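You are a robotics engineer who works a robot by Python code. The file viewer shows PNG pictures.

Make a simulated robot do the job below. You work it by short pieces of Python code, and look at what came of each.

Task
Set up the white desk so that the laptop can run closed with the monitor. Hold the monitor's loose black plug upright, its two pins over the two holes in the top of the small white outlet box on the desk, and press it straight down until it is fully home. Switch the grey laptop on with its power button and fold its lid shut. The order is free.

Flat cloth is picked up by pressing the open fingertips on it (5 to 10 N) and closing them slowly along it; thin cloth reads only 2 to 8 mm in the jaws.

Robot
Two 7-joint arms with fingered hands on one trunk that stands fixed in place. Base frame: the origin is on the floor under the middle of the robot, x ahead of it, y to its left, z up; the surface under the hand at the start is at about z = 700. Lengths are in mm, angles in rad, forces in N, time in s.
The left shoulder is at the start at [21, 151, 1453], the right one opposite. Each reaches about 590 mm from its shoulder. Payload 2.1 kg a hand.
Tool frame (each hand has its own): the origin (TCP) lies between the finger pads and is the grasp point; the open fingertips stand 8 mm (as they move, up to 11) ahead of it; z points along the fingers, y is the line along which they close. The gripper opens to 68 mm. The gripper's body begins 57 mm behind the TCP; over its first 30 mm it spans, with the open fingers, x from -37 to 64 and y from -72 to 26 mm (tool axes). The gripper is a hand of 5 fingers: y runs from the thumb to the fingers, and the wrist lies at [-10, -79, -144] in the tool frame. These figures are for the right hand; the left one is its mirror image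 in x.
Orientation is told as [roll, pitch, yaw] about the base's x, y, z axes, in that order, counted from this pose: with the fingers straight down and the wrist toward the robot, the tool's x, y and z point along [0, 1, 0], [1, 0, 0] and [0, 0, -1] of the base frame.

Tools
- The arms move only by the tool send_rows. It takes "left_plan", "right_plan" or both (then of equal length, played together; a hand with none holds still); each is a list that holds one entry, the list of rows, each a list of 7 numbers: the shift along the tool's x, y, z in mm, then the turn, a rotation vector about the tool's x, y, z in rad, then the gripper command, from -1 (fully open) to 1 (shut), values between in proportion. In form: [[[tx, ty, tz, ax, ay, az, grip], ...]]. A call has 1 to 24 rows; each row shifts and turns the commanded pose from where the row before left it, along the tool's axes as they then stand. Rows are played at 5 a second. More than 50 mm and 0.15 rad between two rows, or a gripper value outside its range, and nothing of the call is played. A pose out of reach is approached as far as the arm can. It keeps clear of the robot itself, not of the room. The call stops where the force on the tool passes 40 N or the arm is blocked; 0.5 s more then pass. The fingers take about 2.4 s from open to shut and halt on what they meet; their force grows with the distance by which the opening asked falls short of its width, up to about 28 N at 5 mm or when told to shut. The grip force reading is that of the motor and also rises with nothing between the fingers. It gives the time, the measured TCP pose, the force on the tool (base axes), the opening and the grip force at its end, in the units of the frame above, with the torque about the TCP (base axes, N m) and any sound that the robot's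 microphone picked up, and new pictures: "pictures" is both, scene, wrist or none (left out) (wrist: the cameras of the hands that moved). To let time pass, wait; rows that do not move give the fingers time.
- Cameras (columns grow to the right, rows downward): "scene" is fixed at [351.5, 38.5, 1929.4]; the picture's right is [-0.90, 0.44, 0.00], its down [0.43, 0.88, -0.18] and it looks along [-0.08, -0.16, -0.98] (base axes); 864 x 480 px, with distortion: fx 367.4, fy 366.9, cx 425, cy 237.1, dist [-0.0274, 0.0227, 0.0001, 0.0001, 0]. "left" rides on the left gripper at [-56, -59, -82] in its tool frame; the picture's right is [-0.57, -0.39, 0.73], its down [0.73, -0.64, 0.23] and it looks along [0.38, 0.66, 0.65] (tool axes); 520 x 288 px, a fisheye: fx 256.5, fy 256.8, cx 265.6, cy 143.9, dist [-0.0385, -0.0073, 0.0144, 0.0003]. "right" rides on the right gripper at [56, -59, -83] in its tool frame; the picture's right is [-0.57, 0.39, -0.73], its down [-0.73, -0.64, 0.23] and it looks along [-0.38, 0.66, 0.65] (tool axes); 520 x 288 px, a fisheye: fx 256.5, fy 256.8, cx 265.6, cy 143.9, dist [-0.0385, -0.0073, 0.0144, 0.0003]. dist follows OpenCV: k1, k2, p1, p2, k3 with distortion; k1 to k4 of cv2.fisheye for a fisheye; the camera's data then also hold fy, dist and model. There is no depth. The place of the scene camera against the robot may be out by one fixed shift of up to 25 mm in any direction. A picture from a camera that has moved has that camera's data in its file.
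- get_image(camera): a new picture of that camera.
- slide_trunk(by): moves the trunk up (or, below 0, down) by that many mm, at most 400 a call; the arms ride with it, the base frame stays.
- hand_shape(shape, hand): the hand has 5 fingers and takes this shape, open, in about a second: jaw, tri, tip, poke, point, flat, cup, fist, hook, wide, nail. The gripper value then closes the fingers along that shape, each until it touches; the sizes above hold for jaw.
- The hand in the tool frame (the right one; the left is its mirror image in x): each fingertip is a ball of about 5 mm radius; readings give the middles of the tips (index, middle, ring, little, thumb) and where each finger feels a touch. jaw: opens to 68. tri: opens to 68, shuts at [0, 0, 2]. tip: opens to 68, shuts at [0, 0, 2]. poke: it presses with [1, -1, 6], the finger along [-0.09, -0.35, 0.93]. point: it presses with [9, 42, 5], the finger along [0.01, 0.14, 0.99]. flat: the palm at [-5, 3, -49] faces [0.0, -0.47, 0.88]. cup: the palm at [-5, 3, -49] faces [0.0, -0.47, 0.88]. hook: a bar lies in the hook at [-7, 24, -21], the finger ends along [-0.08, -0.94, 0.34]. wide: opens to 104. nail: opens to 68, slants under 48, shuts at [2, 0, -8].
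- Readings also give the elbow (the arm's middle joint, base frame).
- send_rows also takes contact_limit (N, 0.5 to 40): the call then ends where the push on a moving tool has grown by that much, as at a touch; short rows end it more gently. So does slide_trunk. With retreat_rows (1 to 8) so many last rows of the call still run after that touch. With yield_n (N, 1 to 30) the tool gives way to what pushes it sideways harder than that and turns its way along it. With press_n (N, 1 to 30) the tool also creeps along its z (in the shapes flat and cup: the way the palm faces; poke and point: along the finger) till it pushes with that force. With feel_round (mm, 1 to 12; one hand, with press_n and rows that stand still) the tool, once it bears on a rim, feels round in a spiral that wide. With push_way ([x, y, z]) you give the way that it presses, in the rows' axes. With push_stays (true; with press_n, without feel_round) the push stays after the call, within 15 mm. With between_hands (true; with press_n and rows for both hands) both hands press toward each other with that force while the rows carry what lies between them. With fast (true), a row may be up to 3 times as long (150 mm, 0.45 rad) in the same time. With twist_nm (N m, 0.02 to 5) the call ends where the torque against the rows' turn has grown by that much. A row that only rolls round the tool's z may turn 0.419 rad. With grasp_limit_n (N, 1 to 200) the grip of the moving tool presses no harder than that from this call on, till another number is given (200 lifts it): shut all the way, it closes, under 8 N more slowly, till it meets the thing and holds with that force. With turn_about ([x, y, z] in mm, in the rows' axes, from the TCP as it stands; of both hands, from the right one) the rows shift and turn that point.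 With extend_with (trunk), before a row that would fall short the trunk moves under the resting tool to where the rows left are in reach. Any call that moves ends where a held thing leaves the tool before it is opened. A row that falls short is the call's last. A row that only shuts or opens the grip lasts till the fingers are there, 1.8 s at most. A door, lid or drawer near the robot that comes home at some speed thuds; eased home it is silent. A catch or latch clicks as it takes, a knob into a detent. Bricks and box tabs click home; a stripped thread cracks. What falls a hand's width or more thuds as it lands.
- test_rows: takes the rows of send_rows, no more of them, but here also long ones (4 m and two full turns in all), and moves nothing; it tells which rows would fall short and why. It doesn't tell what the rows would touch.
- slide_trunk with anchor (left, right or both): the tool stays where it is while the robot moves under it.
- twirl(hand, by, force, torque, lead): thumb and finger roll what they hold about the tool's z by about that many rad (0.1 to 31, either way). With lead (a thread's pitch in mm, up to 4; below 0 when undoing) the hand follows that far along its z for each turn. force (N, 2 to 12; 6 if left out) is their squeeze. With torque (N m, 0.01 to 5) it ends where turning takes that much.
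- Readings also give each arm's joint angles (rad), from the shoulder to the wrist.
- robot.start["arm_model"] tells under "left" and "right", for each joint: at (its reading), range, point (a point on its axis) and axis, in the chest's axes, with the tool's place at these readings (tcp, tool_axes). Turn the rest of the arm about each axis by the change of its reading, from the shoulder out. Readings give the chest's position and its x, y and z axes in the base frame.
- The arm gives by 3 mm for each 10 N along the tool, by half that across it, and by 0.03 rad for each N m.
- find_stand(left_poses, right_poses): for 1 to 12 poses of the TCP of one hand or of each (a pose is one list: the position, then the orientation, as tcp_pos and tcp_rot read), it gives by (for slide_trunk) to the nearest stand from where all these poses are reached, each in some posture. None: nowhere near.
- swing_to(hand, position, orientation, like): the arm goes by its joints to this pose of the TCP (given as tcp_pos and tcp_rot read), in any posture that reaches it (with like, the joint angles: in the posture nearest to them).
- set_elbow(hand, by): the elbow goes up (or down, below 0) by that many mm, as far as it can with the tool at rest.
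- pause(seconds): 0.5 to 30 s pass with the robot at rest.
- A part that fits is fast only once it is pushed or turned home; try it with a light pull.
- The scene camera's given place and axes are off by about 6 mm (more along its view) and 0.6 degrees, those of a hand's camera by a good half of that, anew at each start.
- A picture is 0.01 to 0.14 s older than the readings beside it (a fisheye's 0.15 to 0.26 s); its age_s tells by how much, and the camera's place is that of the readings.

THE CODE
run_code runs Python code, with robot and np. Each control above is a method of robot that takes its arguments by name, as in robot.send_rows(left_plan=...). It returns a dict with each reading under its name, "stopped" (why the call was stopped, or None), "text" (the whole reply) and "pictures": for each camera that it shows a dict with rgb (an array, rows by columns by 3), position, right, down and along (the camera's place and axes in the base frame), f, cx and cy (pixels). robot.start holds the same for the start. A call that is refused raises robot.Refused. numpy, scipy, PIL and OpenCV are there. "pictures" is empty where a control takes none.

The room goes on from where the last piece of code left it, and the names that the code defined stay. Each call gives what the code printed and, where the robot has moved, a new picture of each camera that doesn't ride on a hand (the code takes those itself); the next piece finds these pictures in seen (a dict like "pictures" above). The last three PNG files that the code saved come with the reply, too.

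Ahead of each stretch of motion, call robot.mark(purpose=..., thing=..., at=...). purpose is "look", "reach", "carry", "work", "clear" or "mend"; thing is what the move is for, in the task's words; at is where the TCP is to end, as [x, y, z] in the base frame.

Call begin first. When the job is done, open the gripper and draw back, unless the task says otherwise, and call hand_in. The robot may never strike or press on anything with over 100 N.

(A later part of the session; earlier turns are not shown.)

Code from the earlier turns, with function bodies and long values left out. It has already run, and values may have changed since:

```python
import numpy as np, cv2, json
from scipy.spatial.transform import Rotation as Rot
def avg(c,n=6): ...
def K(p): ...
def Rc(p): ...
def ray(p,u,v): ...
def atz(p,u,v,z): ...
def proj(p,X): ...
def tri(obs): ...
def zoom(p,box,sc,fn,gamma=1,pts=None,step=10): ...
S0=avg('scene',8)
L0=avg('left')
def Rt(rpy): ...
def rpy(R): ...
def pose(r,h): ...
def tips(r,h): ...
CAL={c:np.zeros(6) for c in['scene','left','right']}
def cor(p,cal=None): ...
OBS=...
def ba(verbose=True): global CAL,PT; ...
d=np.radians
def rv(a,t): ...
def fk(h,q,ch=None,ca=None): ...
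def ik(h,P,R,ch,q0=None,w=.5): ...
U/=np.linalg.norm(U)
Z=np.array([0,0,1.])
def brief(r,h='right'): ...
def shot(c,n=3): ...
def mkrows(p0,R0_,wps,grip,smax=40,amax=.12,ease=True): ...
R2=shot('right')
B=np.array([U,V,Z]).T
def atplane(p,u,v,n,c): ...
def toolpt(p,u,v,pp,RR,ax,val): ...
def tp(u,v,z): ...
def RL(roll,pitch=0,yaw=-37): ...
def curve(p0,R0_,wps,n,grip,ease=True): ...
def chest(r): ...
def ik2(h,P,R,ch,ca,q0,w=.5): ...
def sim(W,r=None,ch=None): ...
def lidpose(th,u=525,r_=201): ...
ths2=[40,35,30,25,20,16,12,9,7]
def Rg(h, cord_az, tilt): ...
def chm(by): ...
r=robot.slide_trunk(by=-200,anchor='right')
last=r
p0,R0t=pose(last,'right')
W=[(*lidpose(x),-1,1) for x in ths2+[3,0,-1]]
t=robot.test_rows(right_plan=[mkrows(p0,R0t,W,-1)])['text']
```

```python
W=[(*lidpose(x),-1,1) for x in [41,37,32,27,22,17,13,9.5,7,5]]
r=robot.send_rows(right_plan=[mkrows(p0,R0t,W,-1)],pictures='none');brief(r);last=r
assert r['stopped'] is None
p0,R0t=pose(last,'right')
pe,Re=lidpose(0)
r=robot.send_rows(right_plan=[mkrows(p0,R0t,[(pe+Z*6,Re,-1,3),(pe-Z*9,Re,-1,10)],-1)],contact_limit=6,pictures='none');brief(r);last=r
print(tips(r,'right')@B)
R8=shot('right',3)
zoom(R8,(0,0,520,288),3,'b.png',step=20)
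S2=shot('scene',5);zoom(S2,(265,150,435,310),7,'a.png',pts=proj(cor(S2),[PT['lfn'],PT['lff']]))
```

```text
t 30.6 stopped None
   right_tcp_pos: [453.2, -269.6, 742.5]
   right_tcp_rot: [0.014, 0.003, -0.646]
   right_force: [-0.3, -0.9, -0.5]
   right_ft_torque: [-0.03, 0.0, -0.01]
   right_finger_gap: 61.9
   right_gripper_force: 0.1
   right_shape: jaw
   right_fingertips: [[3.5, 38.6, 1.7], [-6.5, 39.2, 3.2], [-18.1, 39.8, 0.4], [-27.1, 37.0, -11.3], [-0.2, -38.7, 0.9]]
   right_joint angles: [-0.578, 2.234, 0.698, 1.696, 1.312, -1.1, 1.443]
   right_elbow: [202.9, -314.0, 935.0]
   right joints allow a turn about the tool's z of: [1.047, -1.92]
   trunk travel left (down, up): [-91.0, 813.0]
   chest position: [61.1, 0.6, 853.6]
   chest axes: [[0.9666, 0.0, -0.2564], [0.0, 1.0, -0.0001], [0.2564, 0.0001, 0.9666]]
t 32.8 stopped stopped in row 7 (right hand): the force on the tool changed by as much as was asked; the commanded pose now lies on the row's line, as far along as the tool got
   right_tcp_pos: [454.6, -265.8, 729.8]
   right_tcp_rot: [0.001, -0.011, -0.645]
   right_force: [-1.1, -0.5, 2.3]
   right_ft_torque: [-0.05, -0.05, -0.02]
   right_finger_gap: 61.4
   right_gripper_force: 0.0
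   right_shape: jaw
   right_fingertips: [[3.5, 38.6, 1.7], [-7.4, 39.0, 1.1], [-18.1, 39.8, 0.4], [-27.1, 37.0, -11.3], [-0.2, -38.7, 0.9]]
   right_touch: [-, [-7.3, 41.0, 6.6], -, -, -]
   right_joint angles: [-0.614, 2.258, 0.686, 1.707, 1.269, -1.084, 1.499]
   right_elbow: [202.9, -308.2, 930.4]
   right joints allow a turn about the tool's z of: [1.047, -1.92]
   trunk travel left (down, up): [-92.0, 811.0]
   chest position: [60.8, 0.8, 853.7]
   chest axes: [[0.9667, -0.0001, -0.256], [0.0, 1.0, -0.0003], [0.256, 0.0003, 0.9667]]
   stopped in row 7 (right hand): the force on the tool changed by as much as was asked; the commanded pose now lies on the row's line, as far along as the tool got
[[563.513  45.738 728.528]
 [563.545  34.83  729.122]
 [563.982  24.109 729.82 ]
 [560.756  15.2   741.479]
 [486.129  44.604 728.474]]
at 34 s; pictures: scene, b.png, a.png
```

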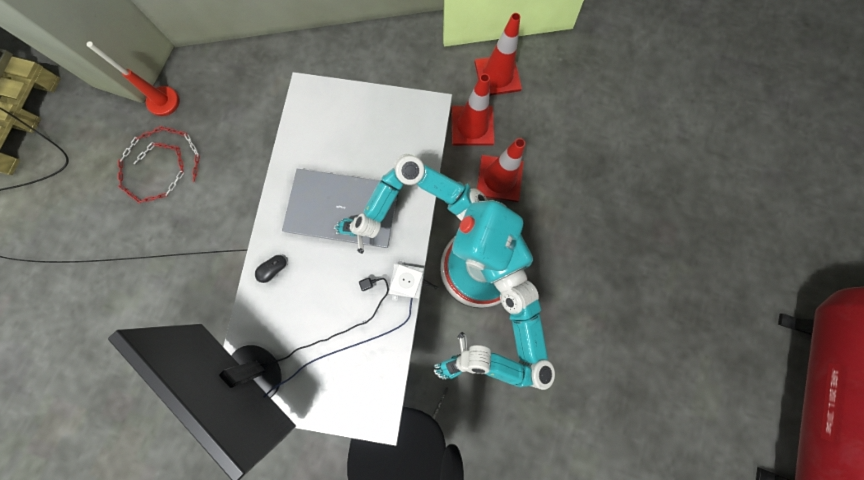

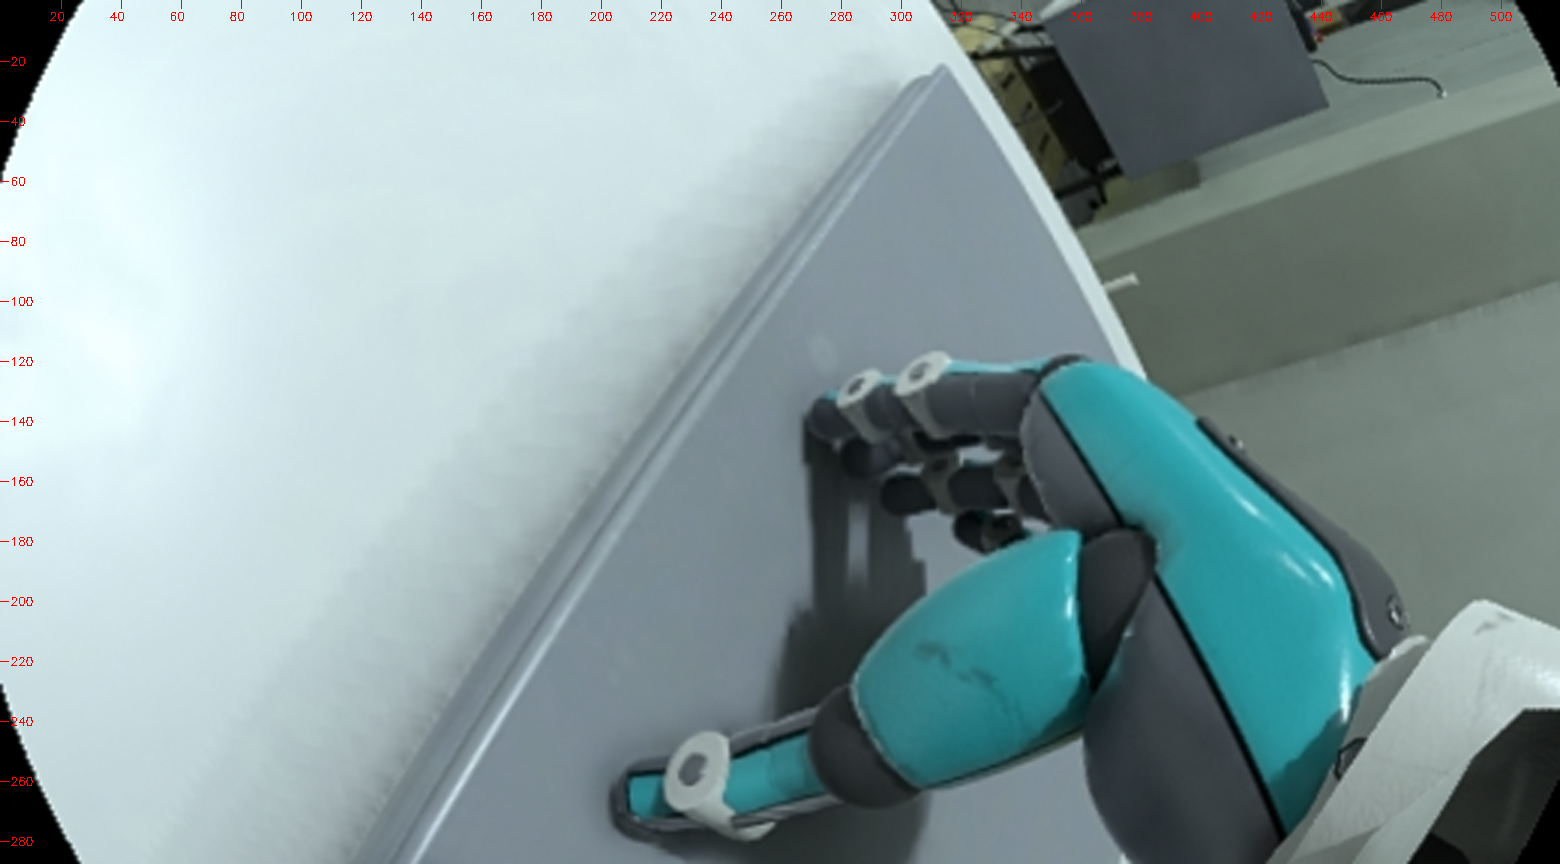

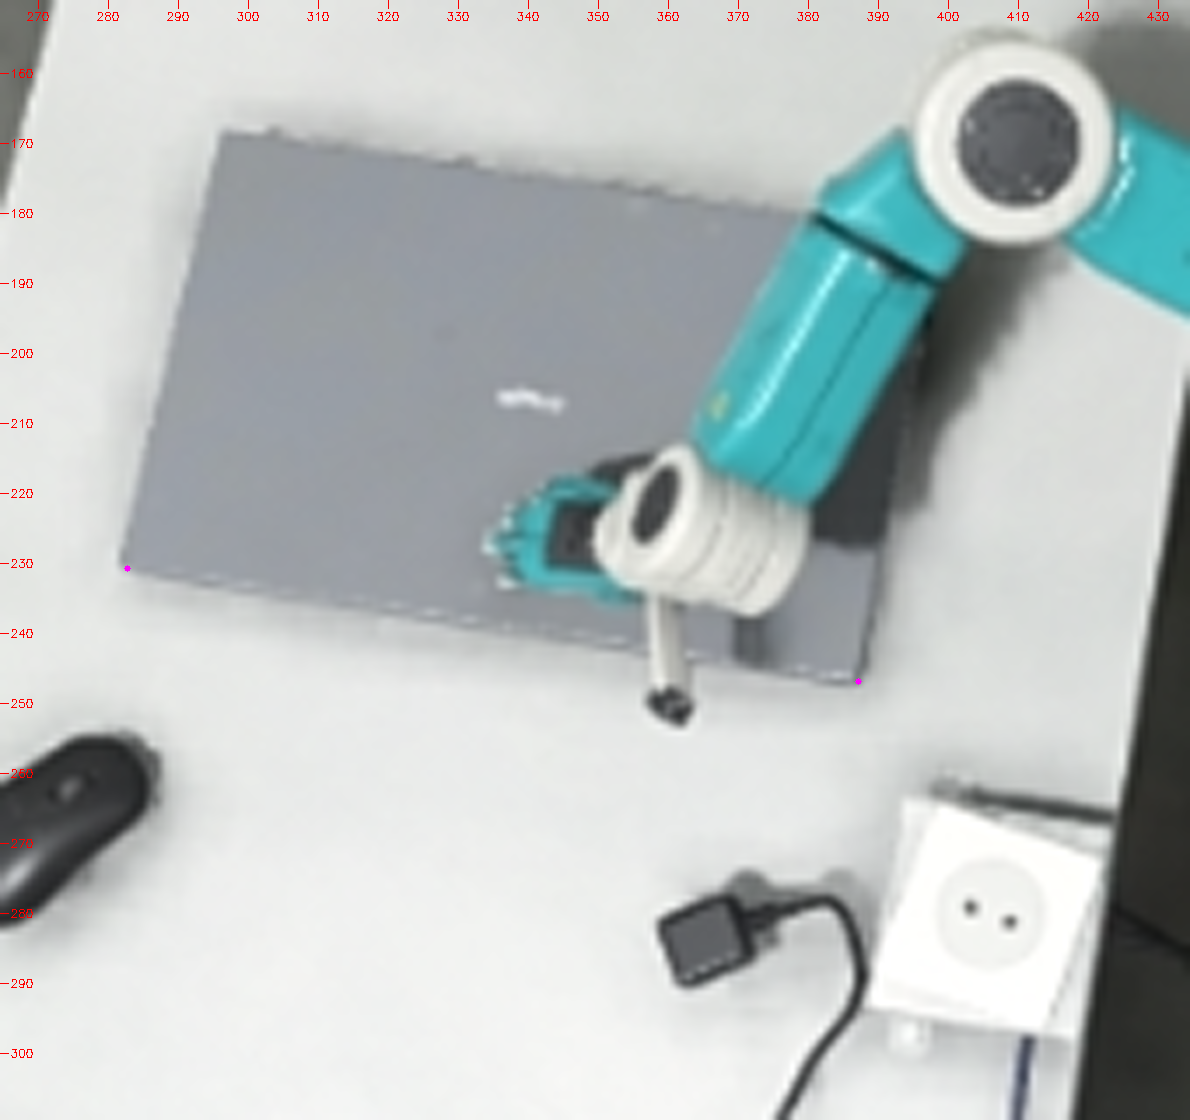

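```python
def camat(ref,h,rref,p,R):
    pr_,Rr_=pose(rref,h);q=dict(ref);T=R@Rr_.T
    q['position']=p+T@(ref['position']-pr_)
    for k in['right','down','along']: q[k]=T@ref[k]
    return q
OUT=(PT['h1']+PT['h2'])/2;PL=PT['plugtop']
print(OUT,PL)
p0,R0t=pose(last,'right')
for P_,a in [((290,-215,765),(0,-25,60)),((300,-215,765),(-15,-20,55)),((330,-225,765),(-15,-20,60)),((330,-225,765),(-15,-20,75)),((360,-230,765),(-20,-20,75)),((280,-230,765),(-20,-20,50))]:
    R=Rt(d(a));P_=np.array(P_,float);c=camat(R8,'right',last,P_,R)
    rows,W=curve(p0,R0t,[(p0+[-12,3,28],R0t),(P_,R)],18,-1)
    print(P_,a,c['position'].round(),proj(cor(c),[OUT,OUT+Z*45,PL-Z*30]).round().tolist(),robot.test_rows(right_plan=[rows])['text'].split('\n')[0])
pl0,Rl0=pose(last,'left')
for tilt in(20,25):
    RG=Rg('left',175,-tilt)
    rows=mkrows(pl0,Rl0,[((425,20,785),RG,-1,8),((470,-88,775),RG,-1,2),((477,-91,728),RG,-1,2),((477,-91,775),RG,-1,1)],-1)
    for az in(134,224):
        print(tilt,az,robot.test_rows(left_plan=[rows+mkrows((477,-91,775),RG,[((354,-45,775),Rg('left',az,-tilt),-1,5),((354,-45,745),Rg('left',az,-tilt),-1,2)],-1)])['text'])
```

```text
[354.286 -45.325 735.819] [477.098 -91.701 739.015]
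[ 290. -215.  765.] (0, -25, 60) [ 198. -264.  815.] [[231.0, 82.0], [264.0, 59.0], [276.0, 165.0]] every row is in reach
[ 300. -215.  765.] (-15, -20, 55) [ 194. -236.  806.] [[226.0, 35.0], [268.0, 19.0], [254.0, 126.0]] every row is in reach
[ 330. -225.  765.] (-15, -20, 60) [ 226. -255.  806.] [[219.0, 22.0], [262.0, 5.0], [248.0, 123.0]] every row is in reach
[ 330. -225.  765.] (-15, -20, 75) [ 237. -281.  806.] [[239.0, 58.0], [279.0, 44.0], [261.0, 162.0]] every row is in reach
[ 360. -230.  765.] (-20, -20, 75) [ 263. -282.  800.] [[228.0, 26.0], [271.0, 13.0], [243.0, 139.0]] every row is in reach
[ 280. -230.  765.] (-20, -20, 50) [ 170. -236.  800.] [[228.0, 16.0], [270.0, 4.0], [246.0, 101.0]] every row is in reach
20 134 every row is in reach
left fingertips at the last pose, as now bent (base frame): [[323.0, -68.0, 743.0], [329.0, -77.0, 746.0], [336.0, -84.0, 752.0], [341.0, -86.0, 767.0], [380.0, -18.0, 745.0]]
20 224 every row is in reach
left fingertips at the last pose, as now bent (base frame): [[376.0, -74.0, 743.0], [385.0, -67.0, 746.0], [391.0, -61.0, 752.0], [394.0, -56.0, 767.0], [325.0, -16.0, 745.0]]
25 134 every row is in reach
left fingertips at the last pose, as now bent (base frame): [[323.0, -69.0, 743.0], [329.0, -77.0, 746.0], [335.0, -83.0, 754.0], [340.0, -85.0, 769.0], [380.0, -18.0, 745.0]]
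25 224 every row is in reach
left fingertips at the last pose, as now bent (base frame): [[376.0, -74.0, 743.0], [385.0, -67.0, 746.0], [391.0, -61.0, 754.0], [392.0, -57.0, 769.0], [325.0, -16.0, 745.0]]
at 38 s; pictures: scene
```

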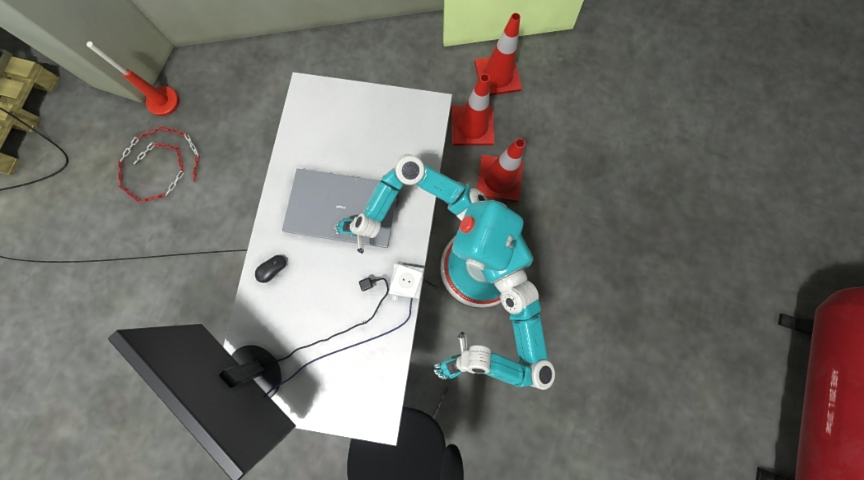

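```python
P_=np.array([312,-218,762.]);R=Rt(d([-15,-20,57]))
rows,W=curve(p0,R0t,[(p0+[-12,3,28],R0t),(P_,R)],17,-1)
print([round(w[0][2]) for w in W],np.linalg.norm(np.array(rows)[:,3:6],axis=1).max())
robot.mark(purpose='clear',thing="laptop's lid",at=[float(x) for x in P_])
r=robot.send_rows(right_plan=[rows],pictures='none');brief(r);last=r
R9=shot('right',8)
zoom(R9,(0,0,520,288),3,'b.png',step=20,pts=proj(cor(R9),[PT['h1'],PT['h2'],PL]))
u,v=proj(cor(R9),PL-Z*18)[0].astype(int)
zoom(R9,(u-35,v-35,u+35,v+35),14,'a.png',gamma=.7)
```

```text
[745, 774, 797, 814, 827, 835, 839, 840, 837, 832, 824, 814, 803, 790, 777, 767, 762] 0.11173039215904206
t 42.8 stopped stopped in row 17 (right hand): the arm was blocked (forearm on something outside); the commanded pose is now the measured one
   right_tcp_pos: [314.9, -219.6, 769.2]
   right_tcp_rot: [-0.239, -0.35, 0.952]
   right_force: [0.6, 0.6, -0.5]
   right_ft_torque: [-0.04, 0.02, 0.02]
   right_finger_gap: 61.5
   right_gripper_force: 0.0
   right_shape: jaw
   right_fingertips: [[3.5, 38.6, 1.7], [-7.7, 38.1, 2.8], [-18.1, 39.8, 0.4], [-27.1, 37.0, -11.3], [-0.2, -38.7, 0.9]]
   right_joint angles: [-0.169, 1.084, 0.885, 2.33, 1.773, -1.171, -0.532]
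   right_elbow: [56.5, -351.3, 764.0]
   right joints allow a turn about the tool's z of: [0.349, -3.142]
   the right forearm leant on something, up to 28 N
   trunk travel left (down, up): [-93.0, 811.0]
   chest position: [59.0, 0.1, 855.0]
   chest axes: [[0.967, 0.0, -0.2548], [0.0, 1.0, 0.0002], [0.2548, -0.0002, 0.967]]
   stops so far: 1
   stopped in row 17 (right hand): the arm was blocked (forearm on something outside); the commanded pose is now the measured one
at 44 s; pictures: scene, b.png, a.png
```

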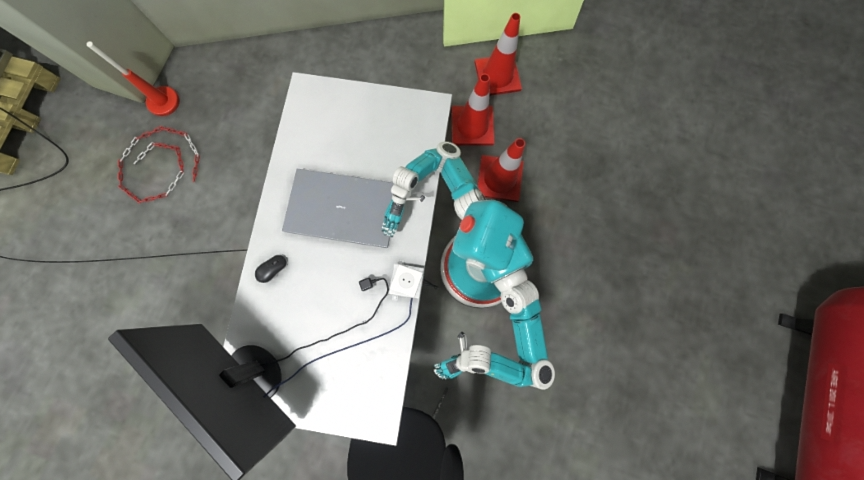

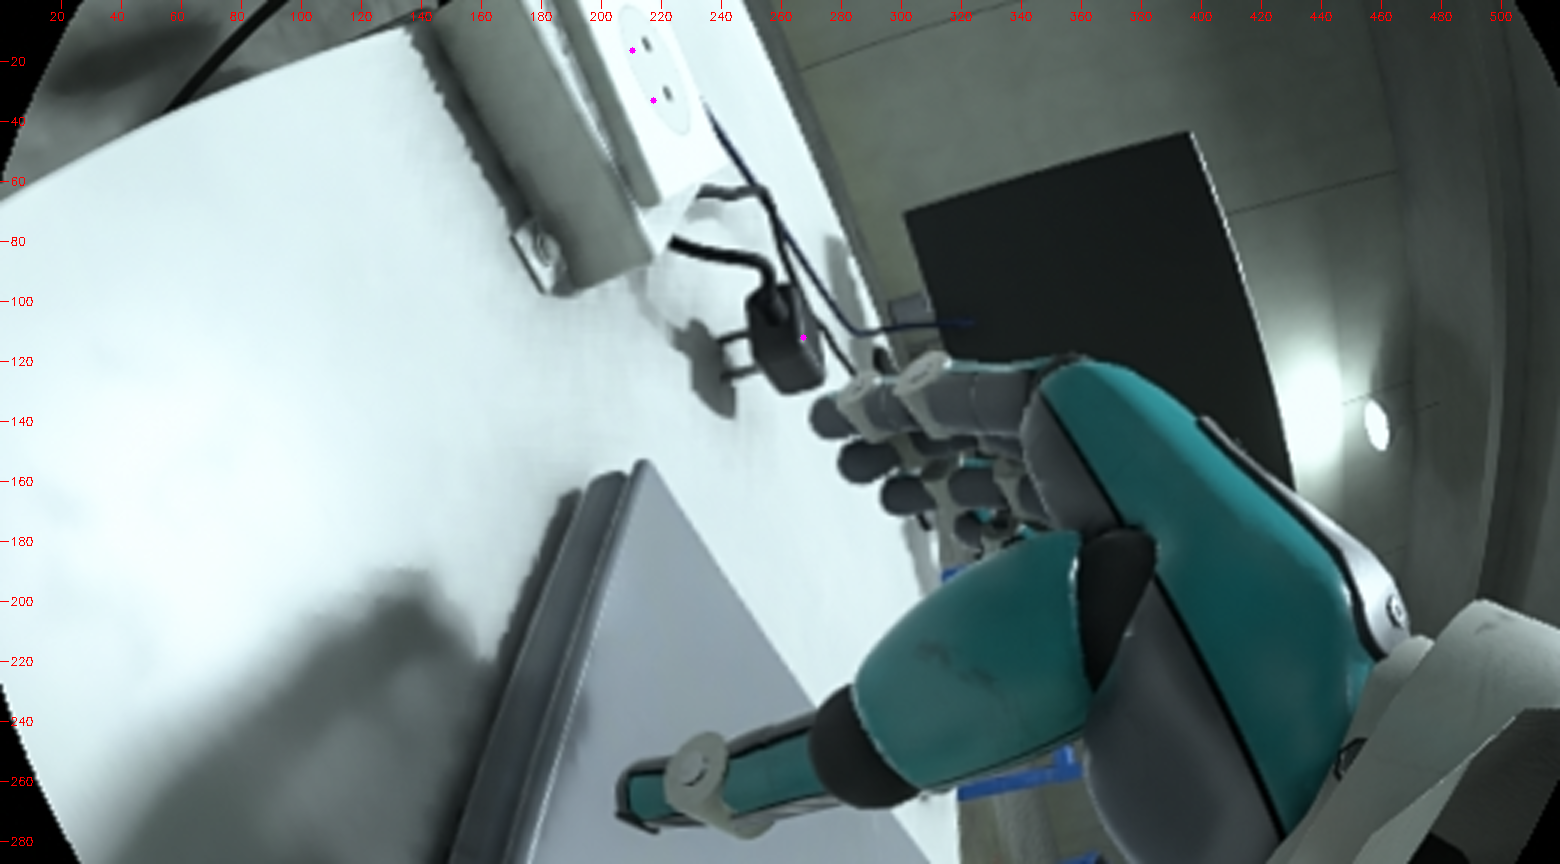

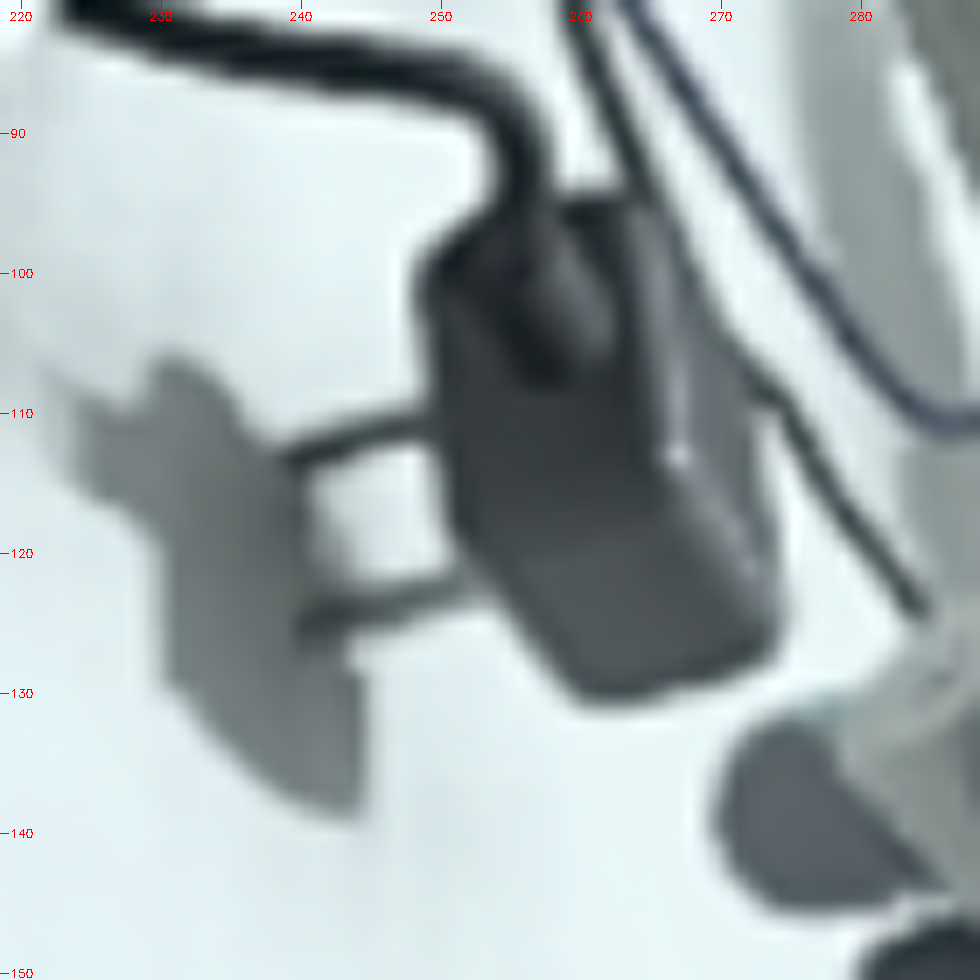

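```python
robot.mark(purpose='mend',thing="right forearm at the desk's edge",at=[float(x) for x in last['right_tcp_pos']])
r9=last
r=robot.set_elbow(hand='right',by=55);brief(r);last=r
R10=shot('right',8);r10=r
zoom(R10,(0,0,520,288),3,'b.png',step=20,pts=proj(cor(R10),[PT['h1'],PT['h2'],PL]))
zoom(R10,(170,0,300,170),7,'a.png',gamma=.9)
```

```text
t 45.4 stopped None
   right_tcp_pos: [314.8, -219.6, 769.2]
   right_tcp_rot: [-0.239, -0.35, 0.952]
   right_force: [-0.3, -0.6, -0.3]
   right_ft_torque: [0.02, 0.01, 0.05]
   right_finger_gap: 61.5
   right_gripper_force: 0.0
   right_shape: jaw
   right_fingertips: [[3.5, 38.6, 1.7], [-7.7, 38.1, 2.8], [-18.1, 39.8, 0.4], [-27.1, 37.0, -11.3], [-0.2, -38.7, 0.9]]
   right_joint angles: [-0.799, 1.22, 1.314, 2.33, 1.93, -0.88, -0.63]
   right_elbow: [34.8, -363.2, 816.9]
   trunk travel left (down, up): [-93.0, 811.0]
   chest position: [58.9, -0.0, 855.1]
   chest axes: [[0.967, 0.0001, -0.2546], [0.0, 1.0, 0.0002], [0.2546, -0.0002, 0.967]]
   stops so far: 1
at 47 s; pictures: scene, b.png, a.png
```

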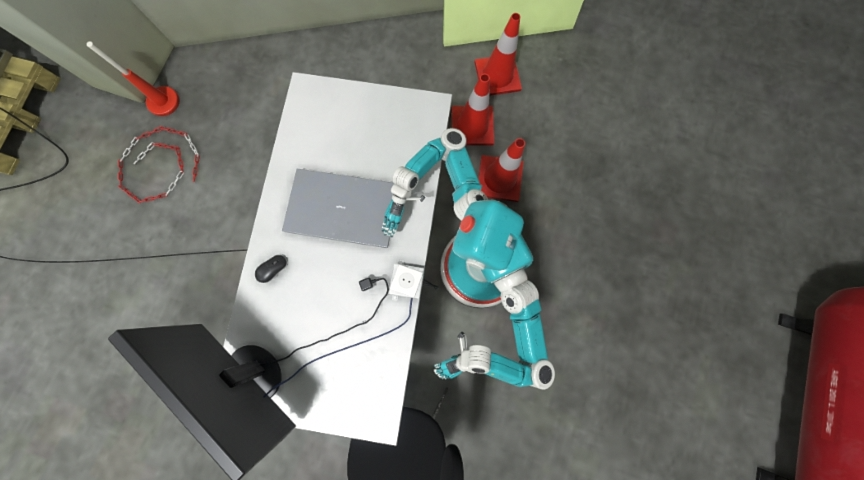

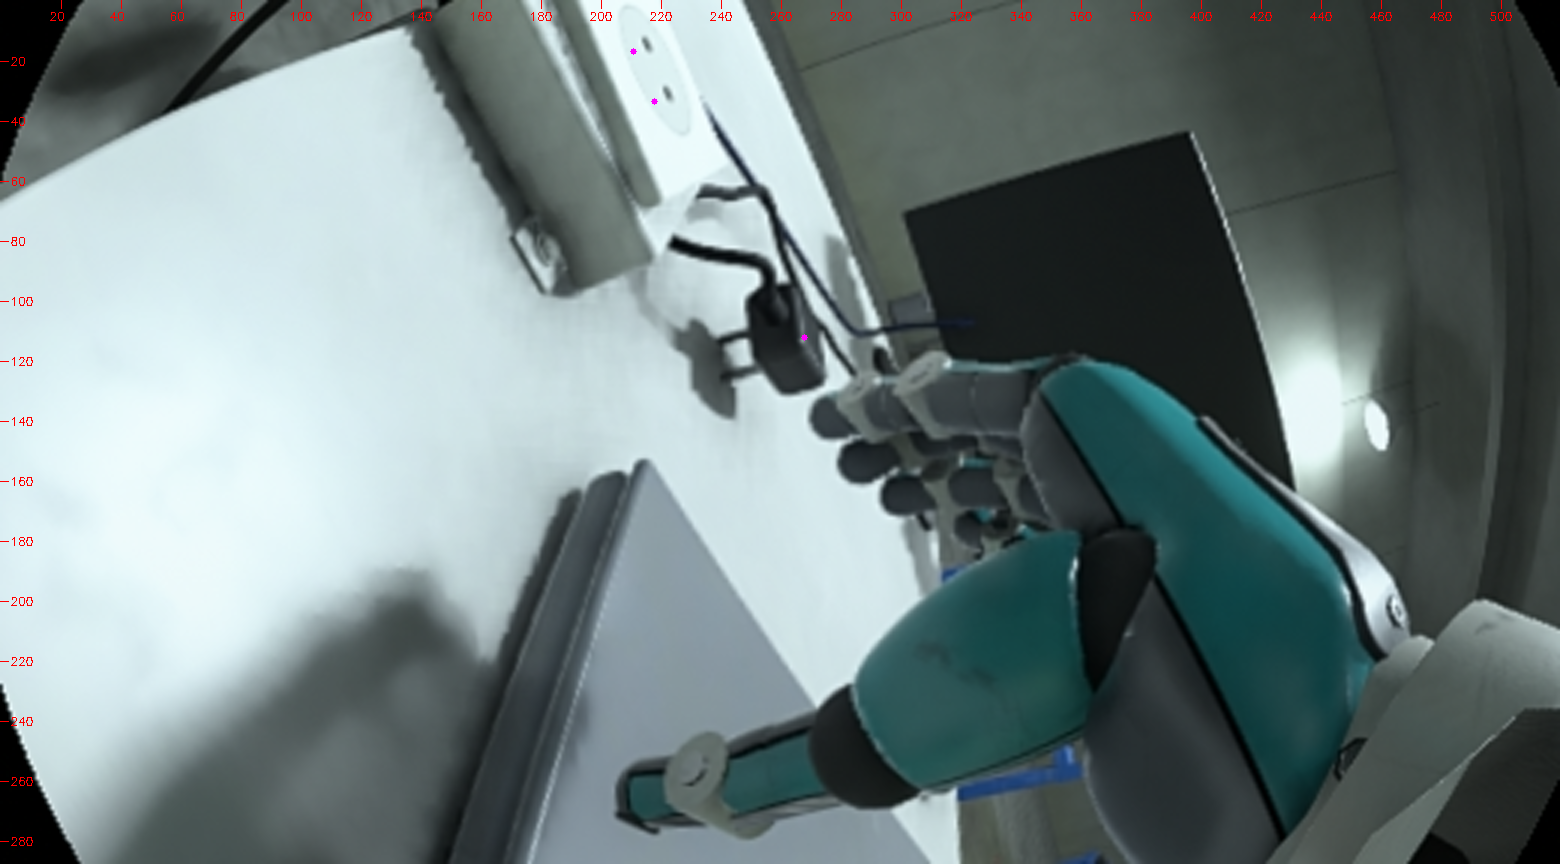

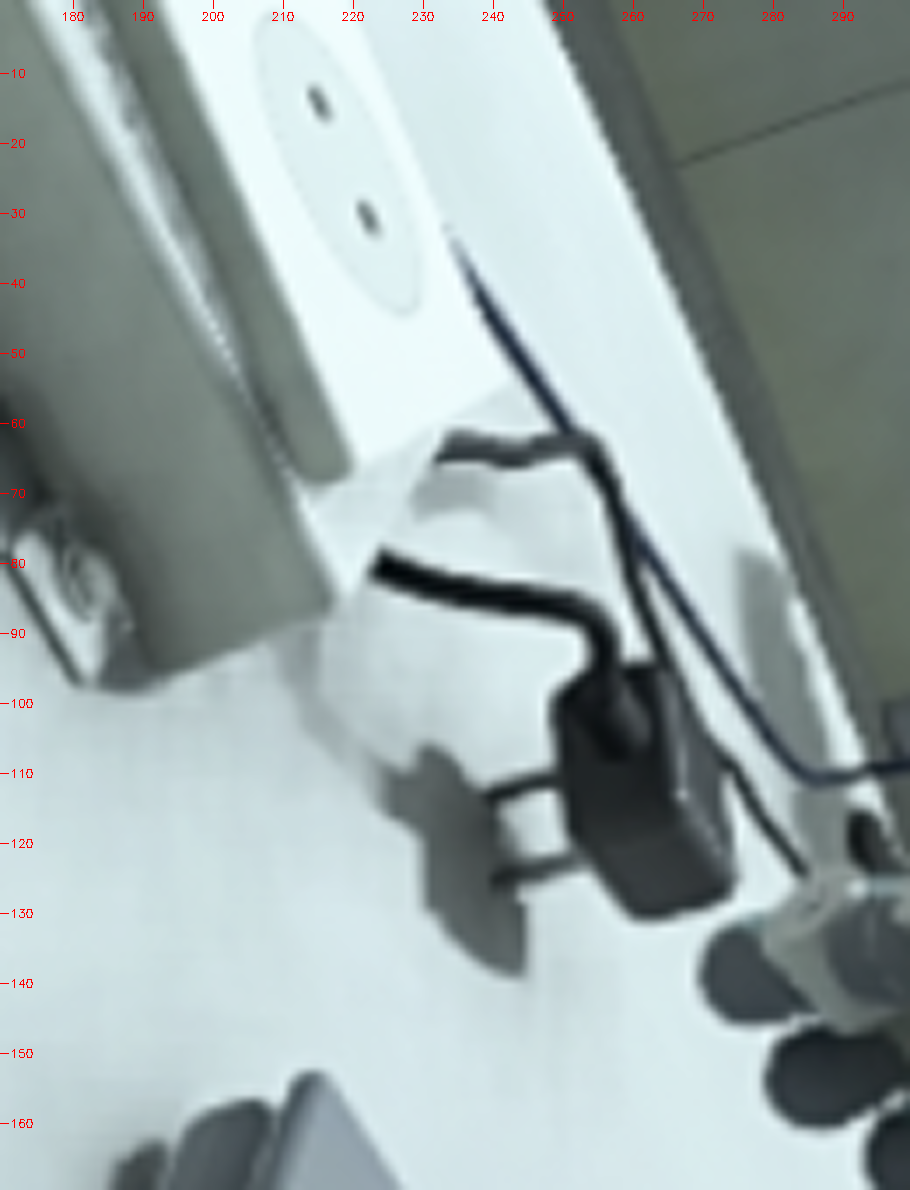

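```python
OBS['h1']+=[(R10,222.2,30.7)];OBS['h2']+=[(R10,215.2,14.3)];OBS['o1']+=[(R10,219.5,65.7,.8)]
OBS['plugtop']+=[(R10,269.3,110.5,1)]
ba(False);print(CAL)
for n in ['btn','kbn','dc','plugtop','h1','h2','o1']: print(n,PT[n],[tuple((proj(cor(o[0]),PT[n])[0]-o[1:3]).round(1).tolist()) for o in OBS[n]])
c=cor(R10)
for z in(698,700,702):
    a,b=atz(c,239,113.3,z),atz(c,240.5,125.2,z);print(a,b,np.linalg.norm(a-b),np.degrees(np.arctan2(*(a-b)[1::-1])))
hd=PT['h2']-PT['h1'];print(np.degrees(np.arctan2(hd[1],hd[0])),np.linalg.norm(hd))
print(atz(c,191,98,700),atz(c,137,9,700)@B,atz(c,10,62,700)@B)
for uv in[(213,156),(176,286),(207,160),(161,286)]: print(atplane(R10,*uv,U,400)@B)
zoom(R10,(140,140,240,288),8,'a.png',gamma=.7)
```

```text
{'scene': array([26.227, 14.679, 10.378,  5.356, -3.464,  0.51 ]), 'left': array([ 1.891,  1.426,  1.38 , -2.97 ,  6.253,  3.417]), 'right': array([-0.679, -3.032, -7.809,  1.06 ,  2.628,  2.392])}
btn [ 253.314 -326.496  705.143] [(0.0, -0.0), (0.2, 0.5), (0.5, 0.3)]
kbn [ 255.669 -353.952  712.873] [(0.0, 0.2), (0.3, 0.1), (-0.2, 0.1), (0.1, -0.0)]
dc [597.623 392.681 700.535] [(-0.1, -0.2), (-0.2, 0.1), (0.0, -0.0)]
plugtop [475.57  -91.021 741.941] [(-0.0, -0.2), (0.1, -0.6), (0.2, 0.3), (0.1, 0.2), (0.0, 0.3)]
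h1 [359.718 -51.868 741.341] [(0.1, -0.1), (0.0, -0.2), (0.1, -0.1), (-0.1, 0.1)]
h2 [346.561 -38.242 741.196] [(0.2, -0.2), (0.1, -0.3), (0.1, -0.2), (-0.1, -0.1)]
o1 [ 352.759 -101.983  739.004] [(-0.1, -0.6), (-0.5, -0.6), (-0.1, 0.3)]
[482.998 -76.131 698.   ] [482.646 -94.275 698.   ] 18.147463900372916 88.8905071523028
[478.114 -78.997 700.   ] [477.768 -96.827 700.   ] 17.83302496607682 88.89050715230256
[473.23  -81.864 702.   ] [472.89  -99.379 702.   ] 17.51858603178075 88.89050715230229
133.9967288839173 18.94182614088875
[ 366.72  -111.647  700.   ] [267.438 110.285 700.   ] [266.27  -16.592 700.   ]
[400.     69.493 718.268]
[400.    -39.776 720.953]
[400.     66.374 713.444]
[400.    -40.404 709.975]
at 47 s; pictures: a.png
```

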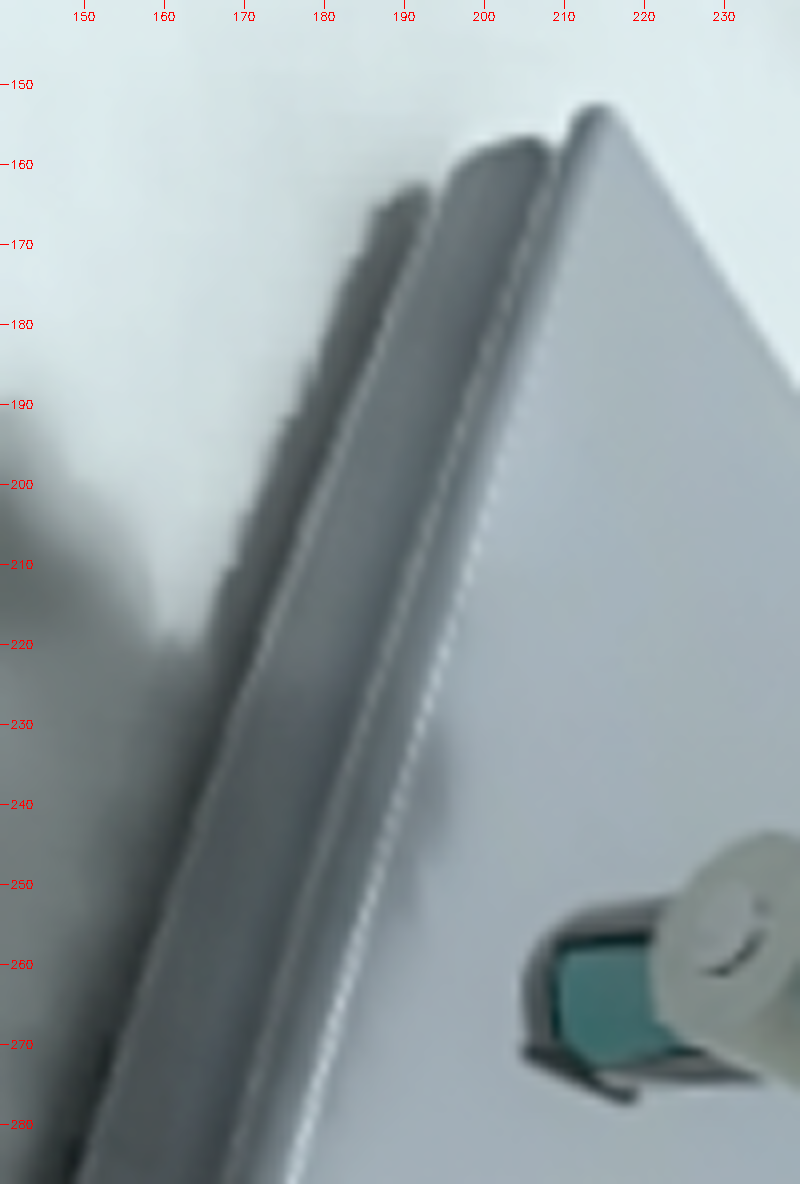

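```python
zoom(S0,(215,255,430,425),7,'a.png',gamma=.6)
zoom(L0,(340,0,520,160),8,'b.png',gamma=.6)
zoom(R2,(0,0,110,110),10,'c.png',gamma=.6)
```

```text
at 47 s; pictures: a.png, b.png, c.png
```

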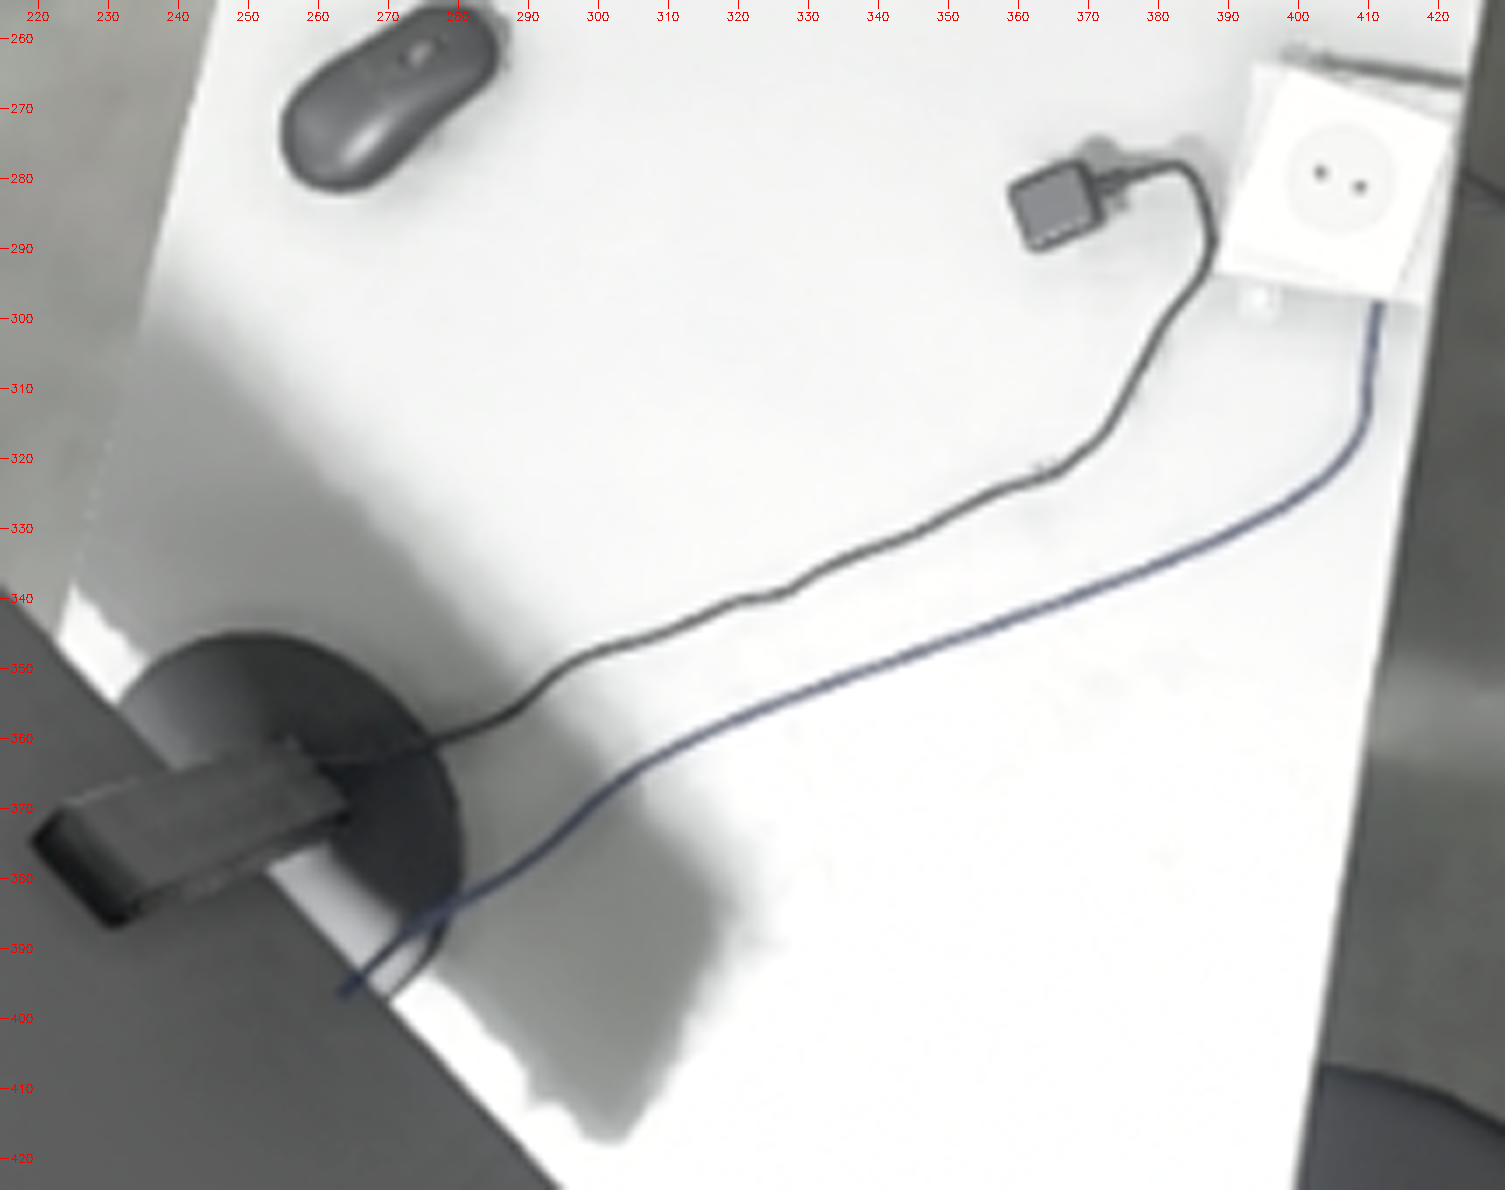

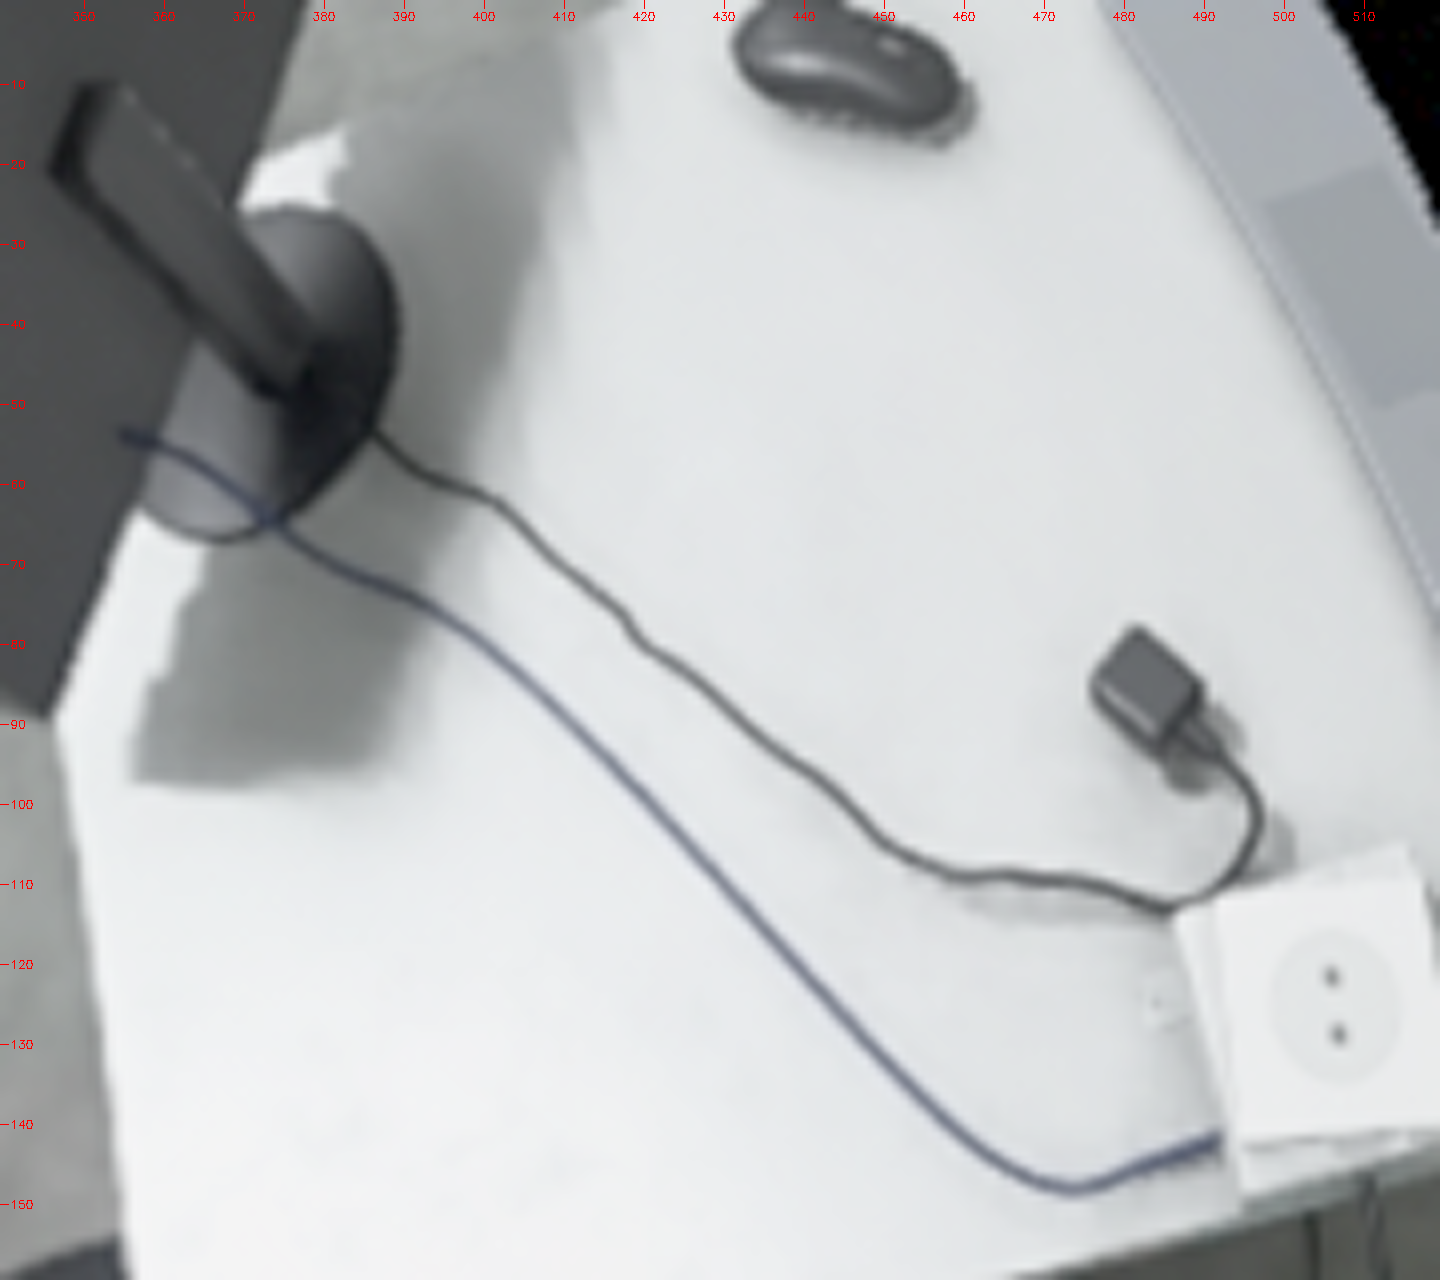

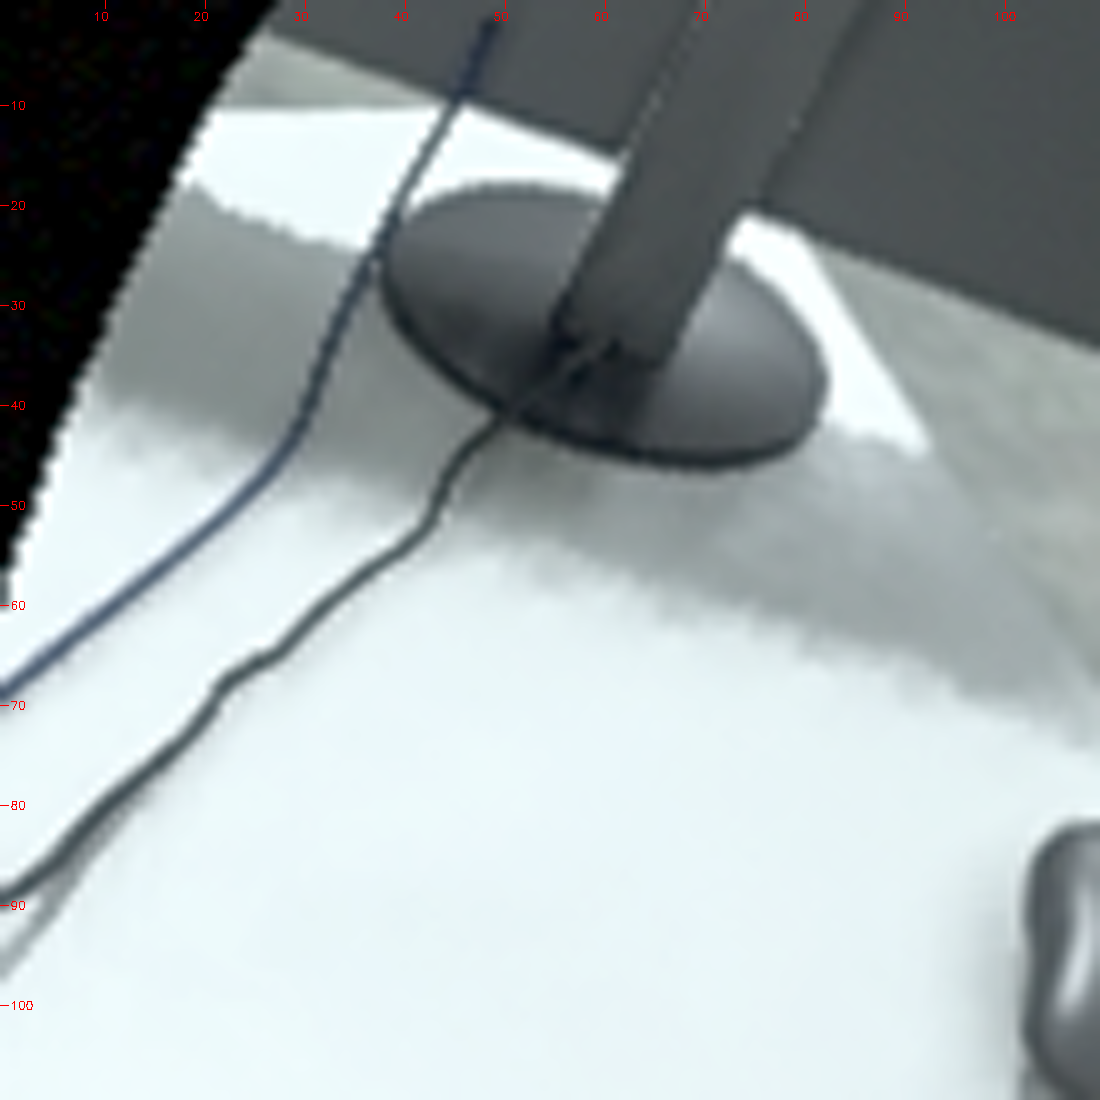

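```python
Sc=cor(S0)
anc=tri([(Sc,258,364),(cor(R2),61,34)]);print(anc)
cp=[(376,279.8,735),(380,278.6,733),(383.5,278.2,728),(386,281.5,715),(387.7,288,703),(386.5,294,703),(380.5,302,708),(376,310,712),(371.5,317.3,712),(365.5,322,706),(356,325,703),(345,331,702),(334,335,702),(326.5,339.4,702),(320.5,340.4,702),(309,345.2,702),(299.5,347.8,702),(294,350.7,702),(286.5,357.2,702),(277,361,712),(265,363.5,718),(258,364,720)]
C=np.array([atz(Sc,*c) for c in cp]);print(C.round());Lc_=np.linalg.norm(np.diff(C,axis=0),axis=1).sum();print(Lc_)
OUT=(PT['h1']+PT['h2'])/2
for az in(224,44):
    e=OUT+[36*np.cos(d(az)),36*np.sin(d(az)),15];print(az,e,np.linalg.norm(e-C[-1]))
```

```text
(array([884.6, -11.4, 716.7]), [2.3, 2.3])
[[440. -88. 735.]
 [427. -86. 733.]
 [416. -83. 728.]
 [415. -72. 715.]
 [419. -51. 703.]
 [431. -35. 703.]
 [459. -20. 708.]
 [482.  -3. 712.]
 [505.  12. 712.]
 [529.  16. 706.]
 [561.  12. 703.]
 [601.  13. 702.]
 [638.   9. 702.]
 [666.  11. 702.]
 [684.   6. 702.]
 [723.   3. 702.]
 [754.  -3. 702.]
 [773.  -2. 702.]
 [803.   6. 702.]
 [830.   4. 712.]
 [865.  -5. 718.]
 [884. -13. 720.]]
564.0384722012648
224 [327.243 -70.063 756.269] 561.0168546682579
44 [379.035 -20.048 756.269] 506.509451934965
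at 47 s; pictures: none, as the robot has not moved
```

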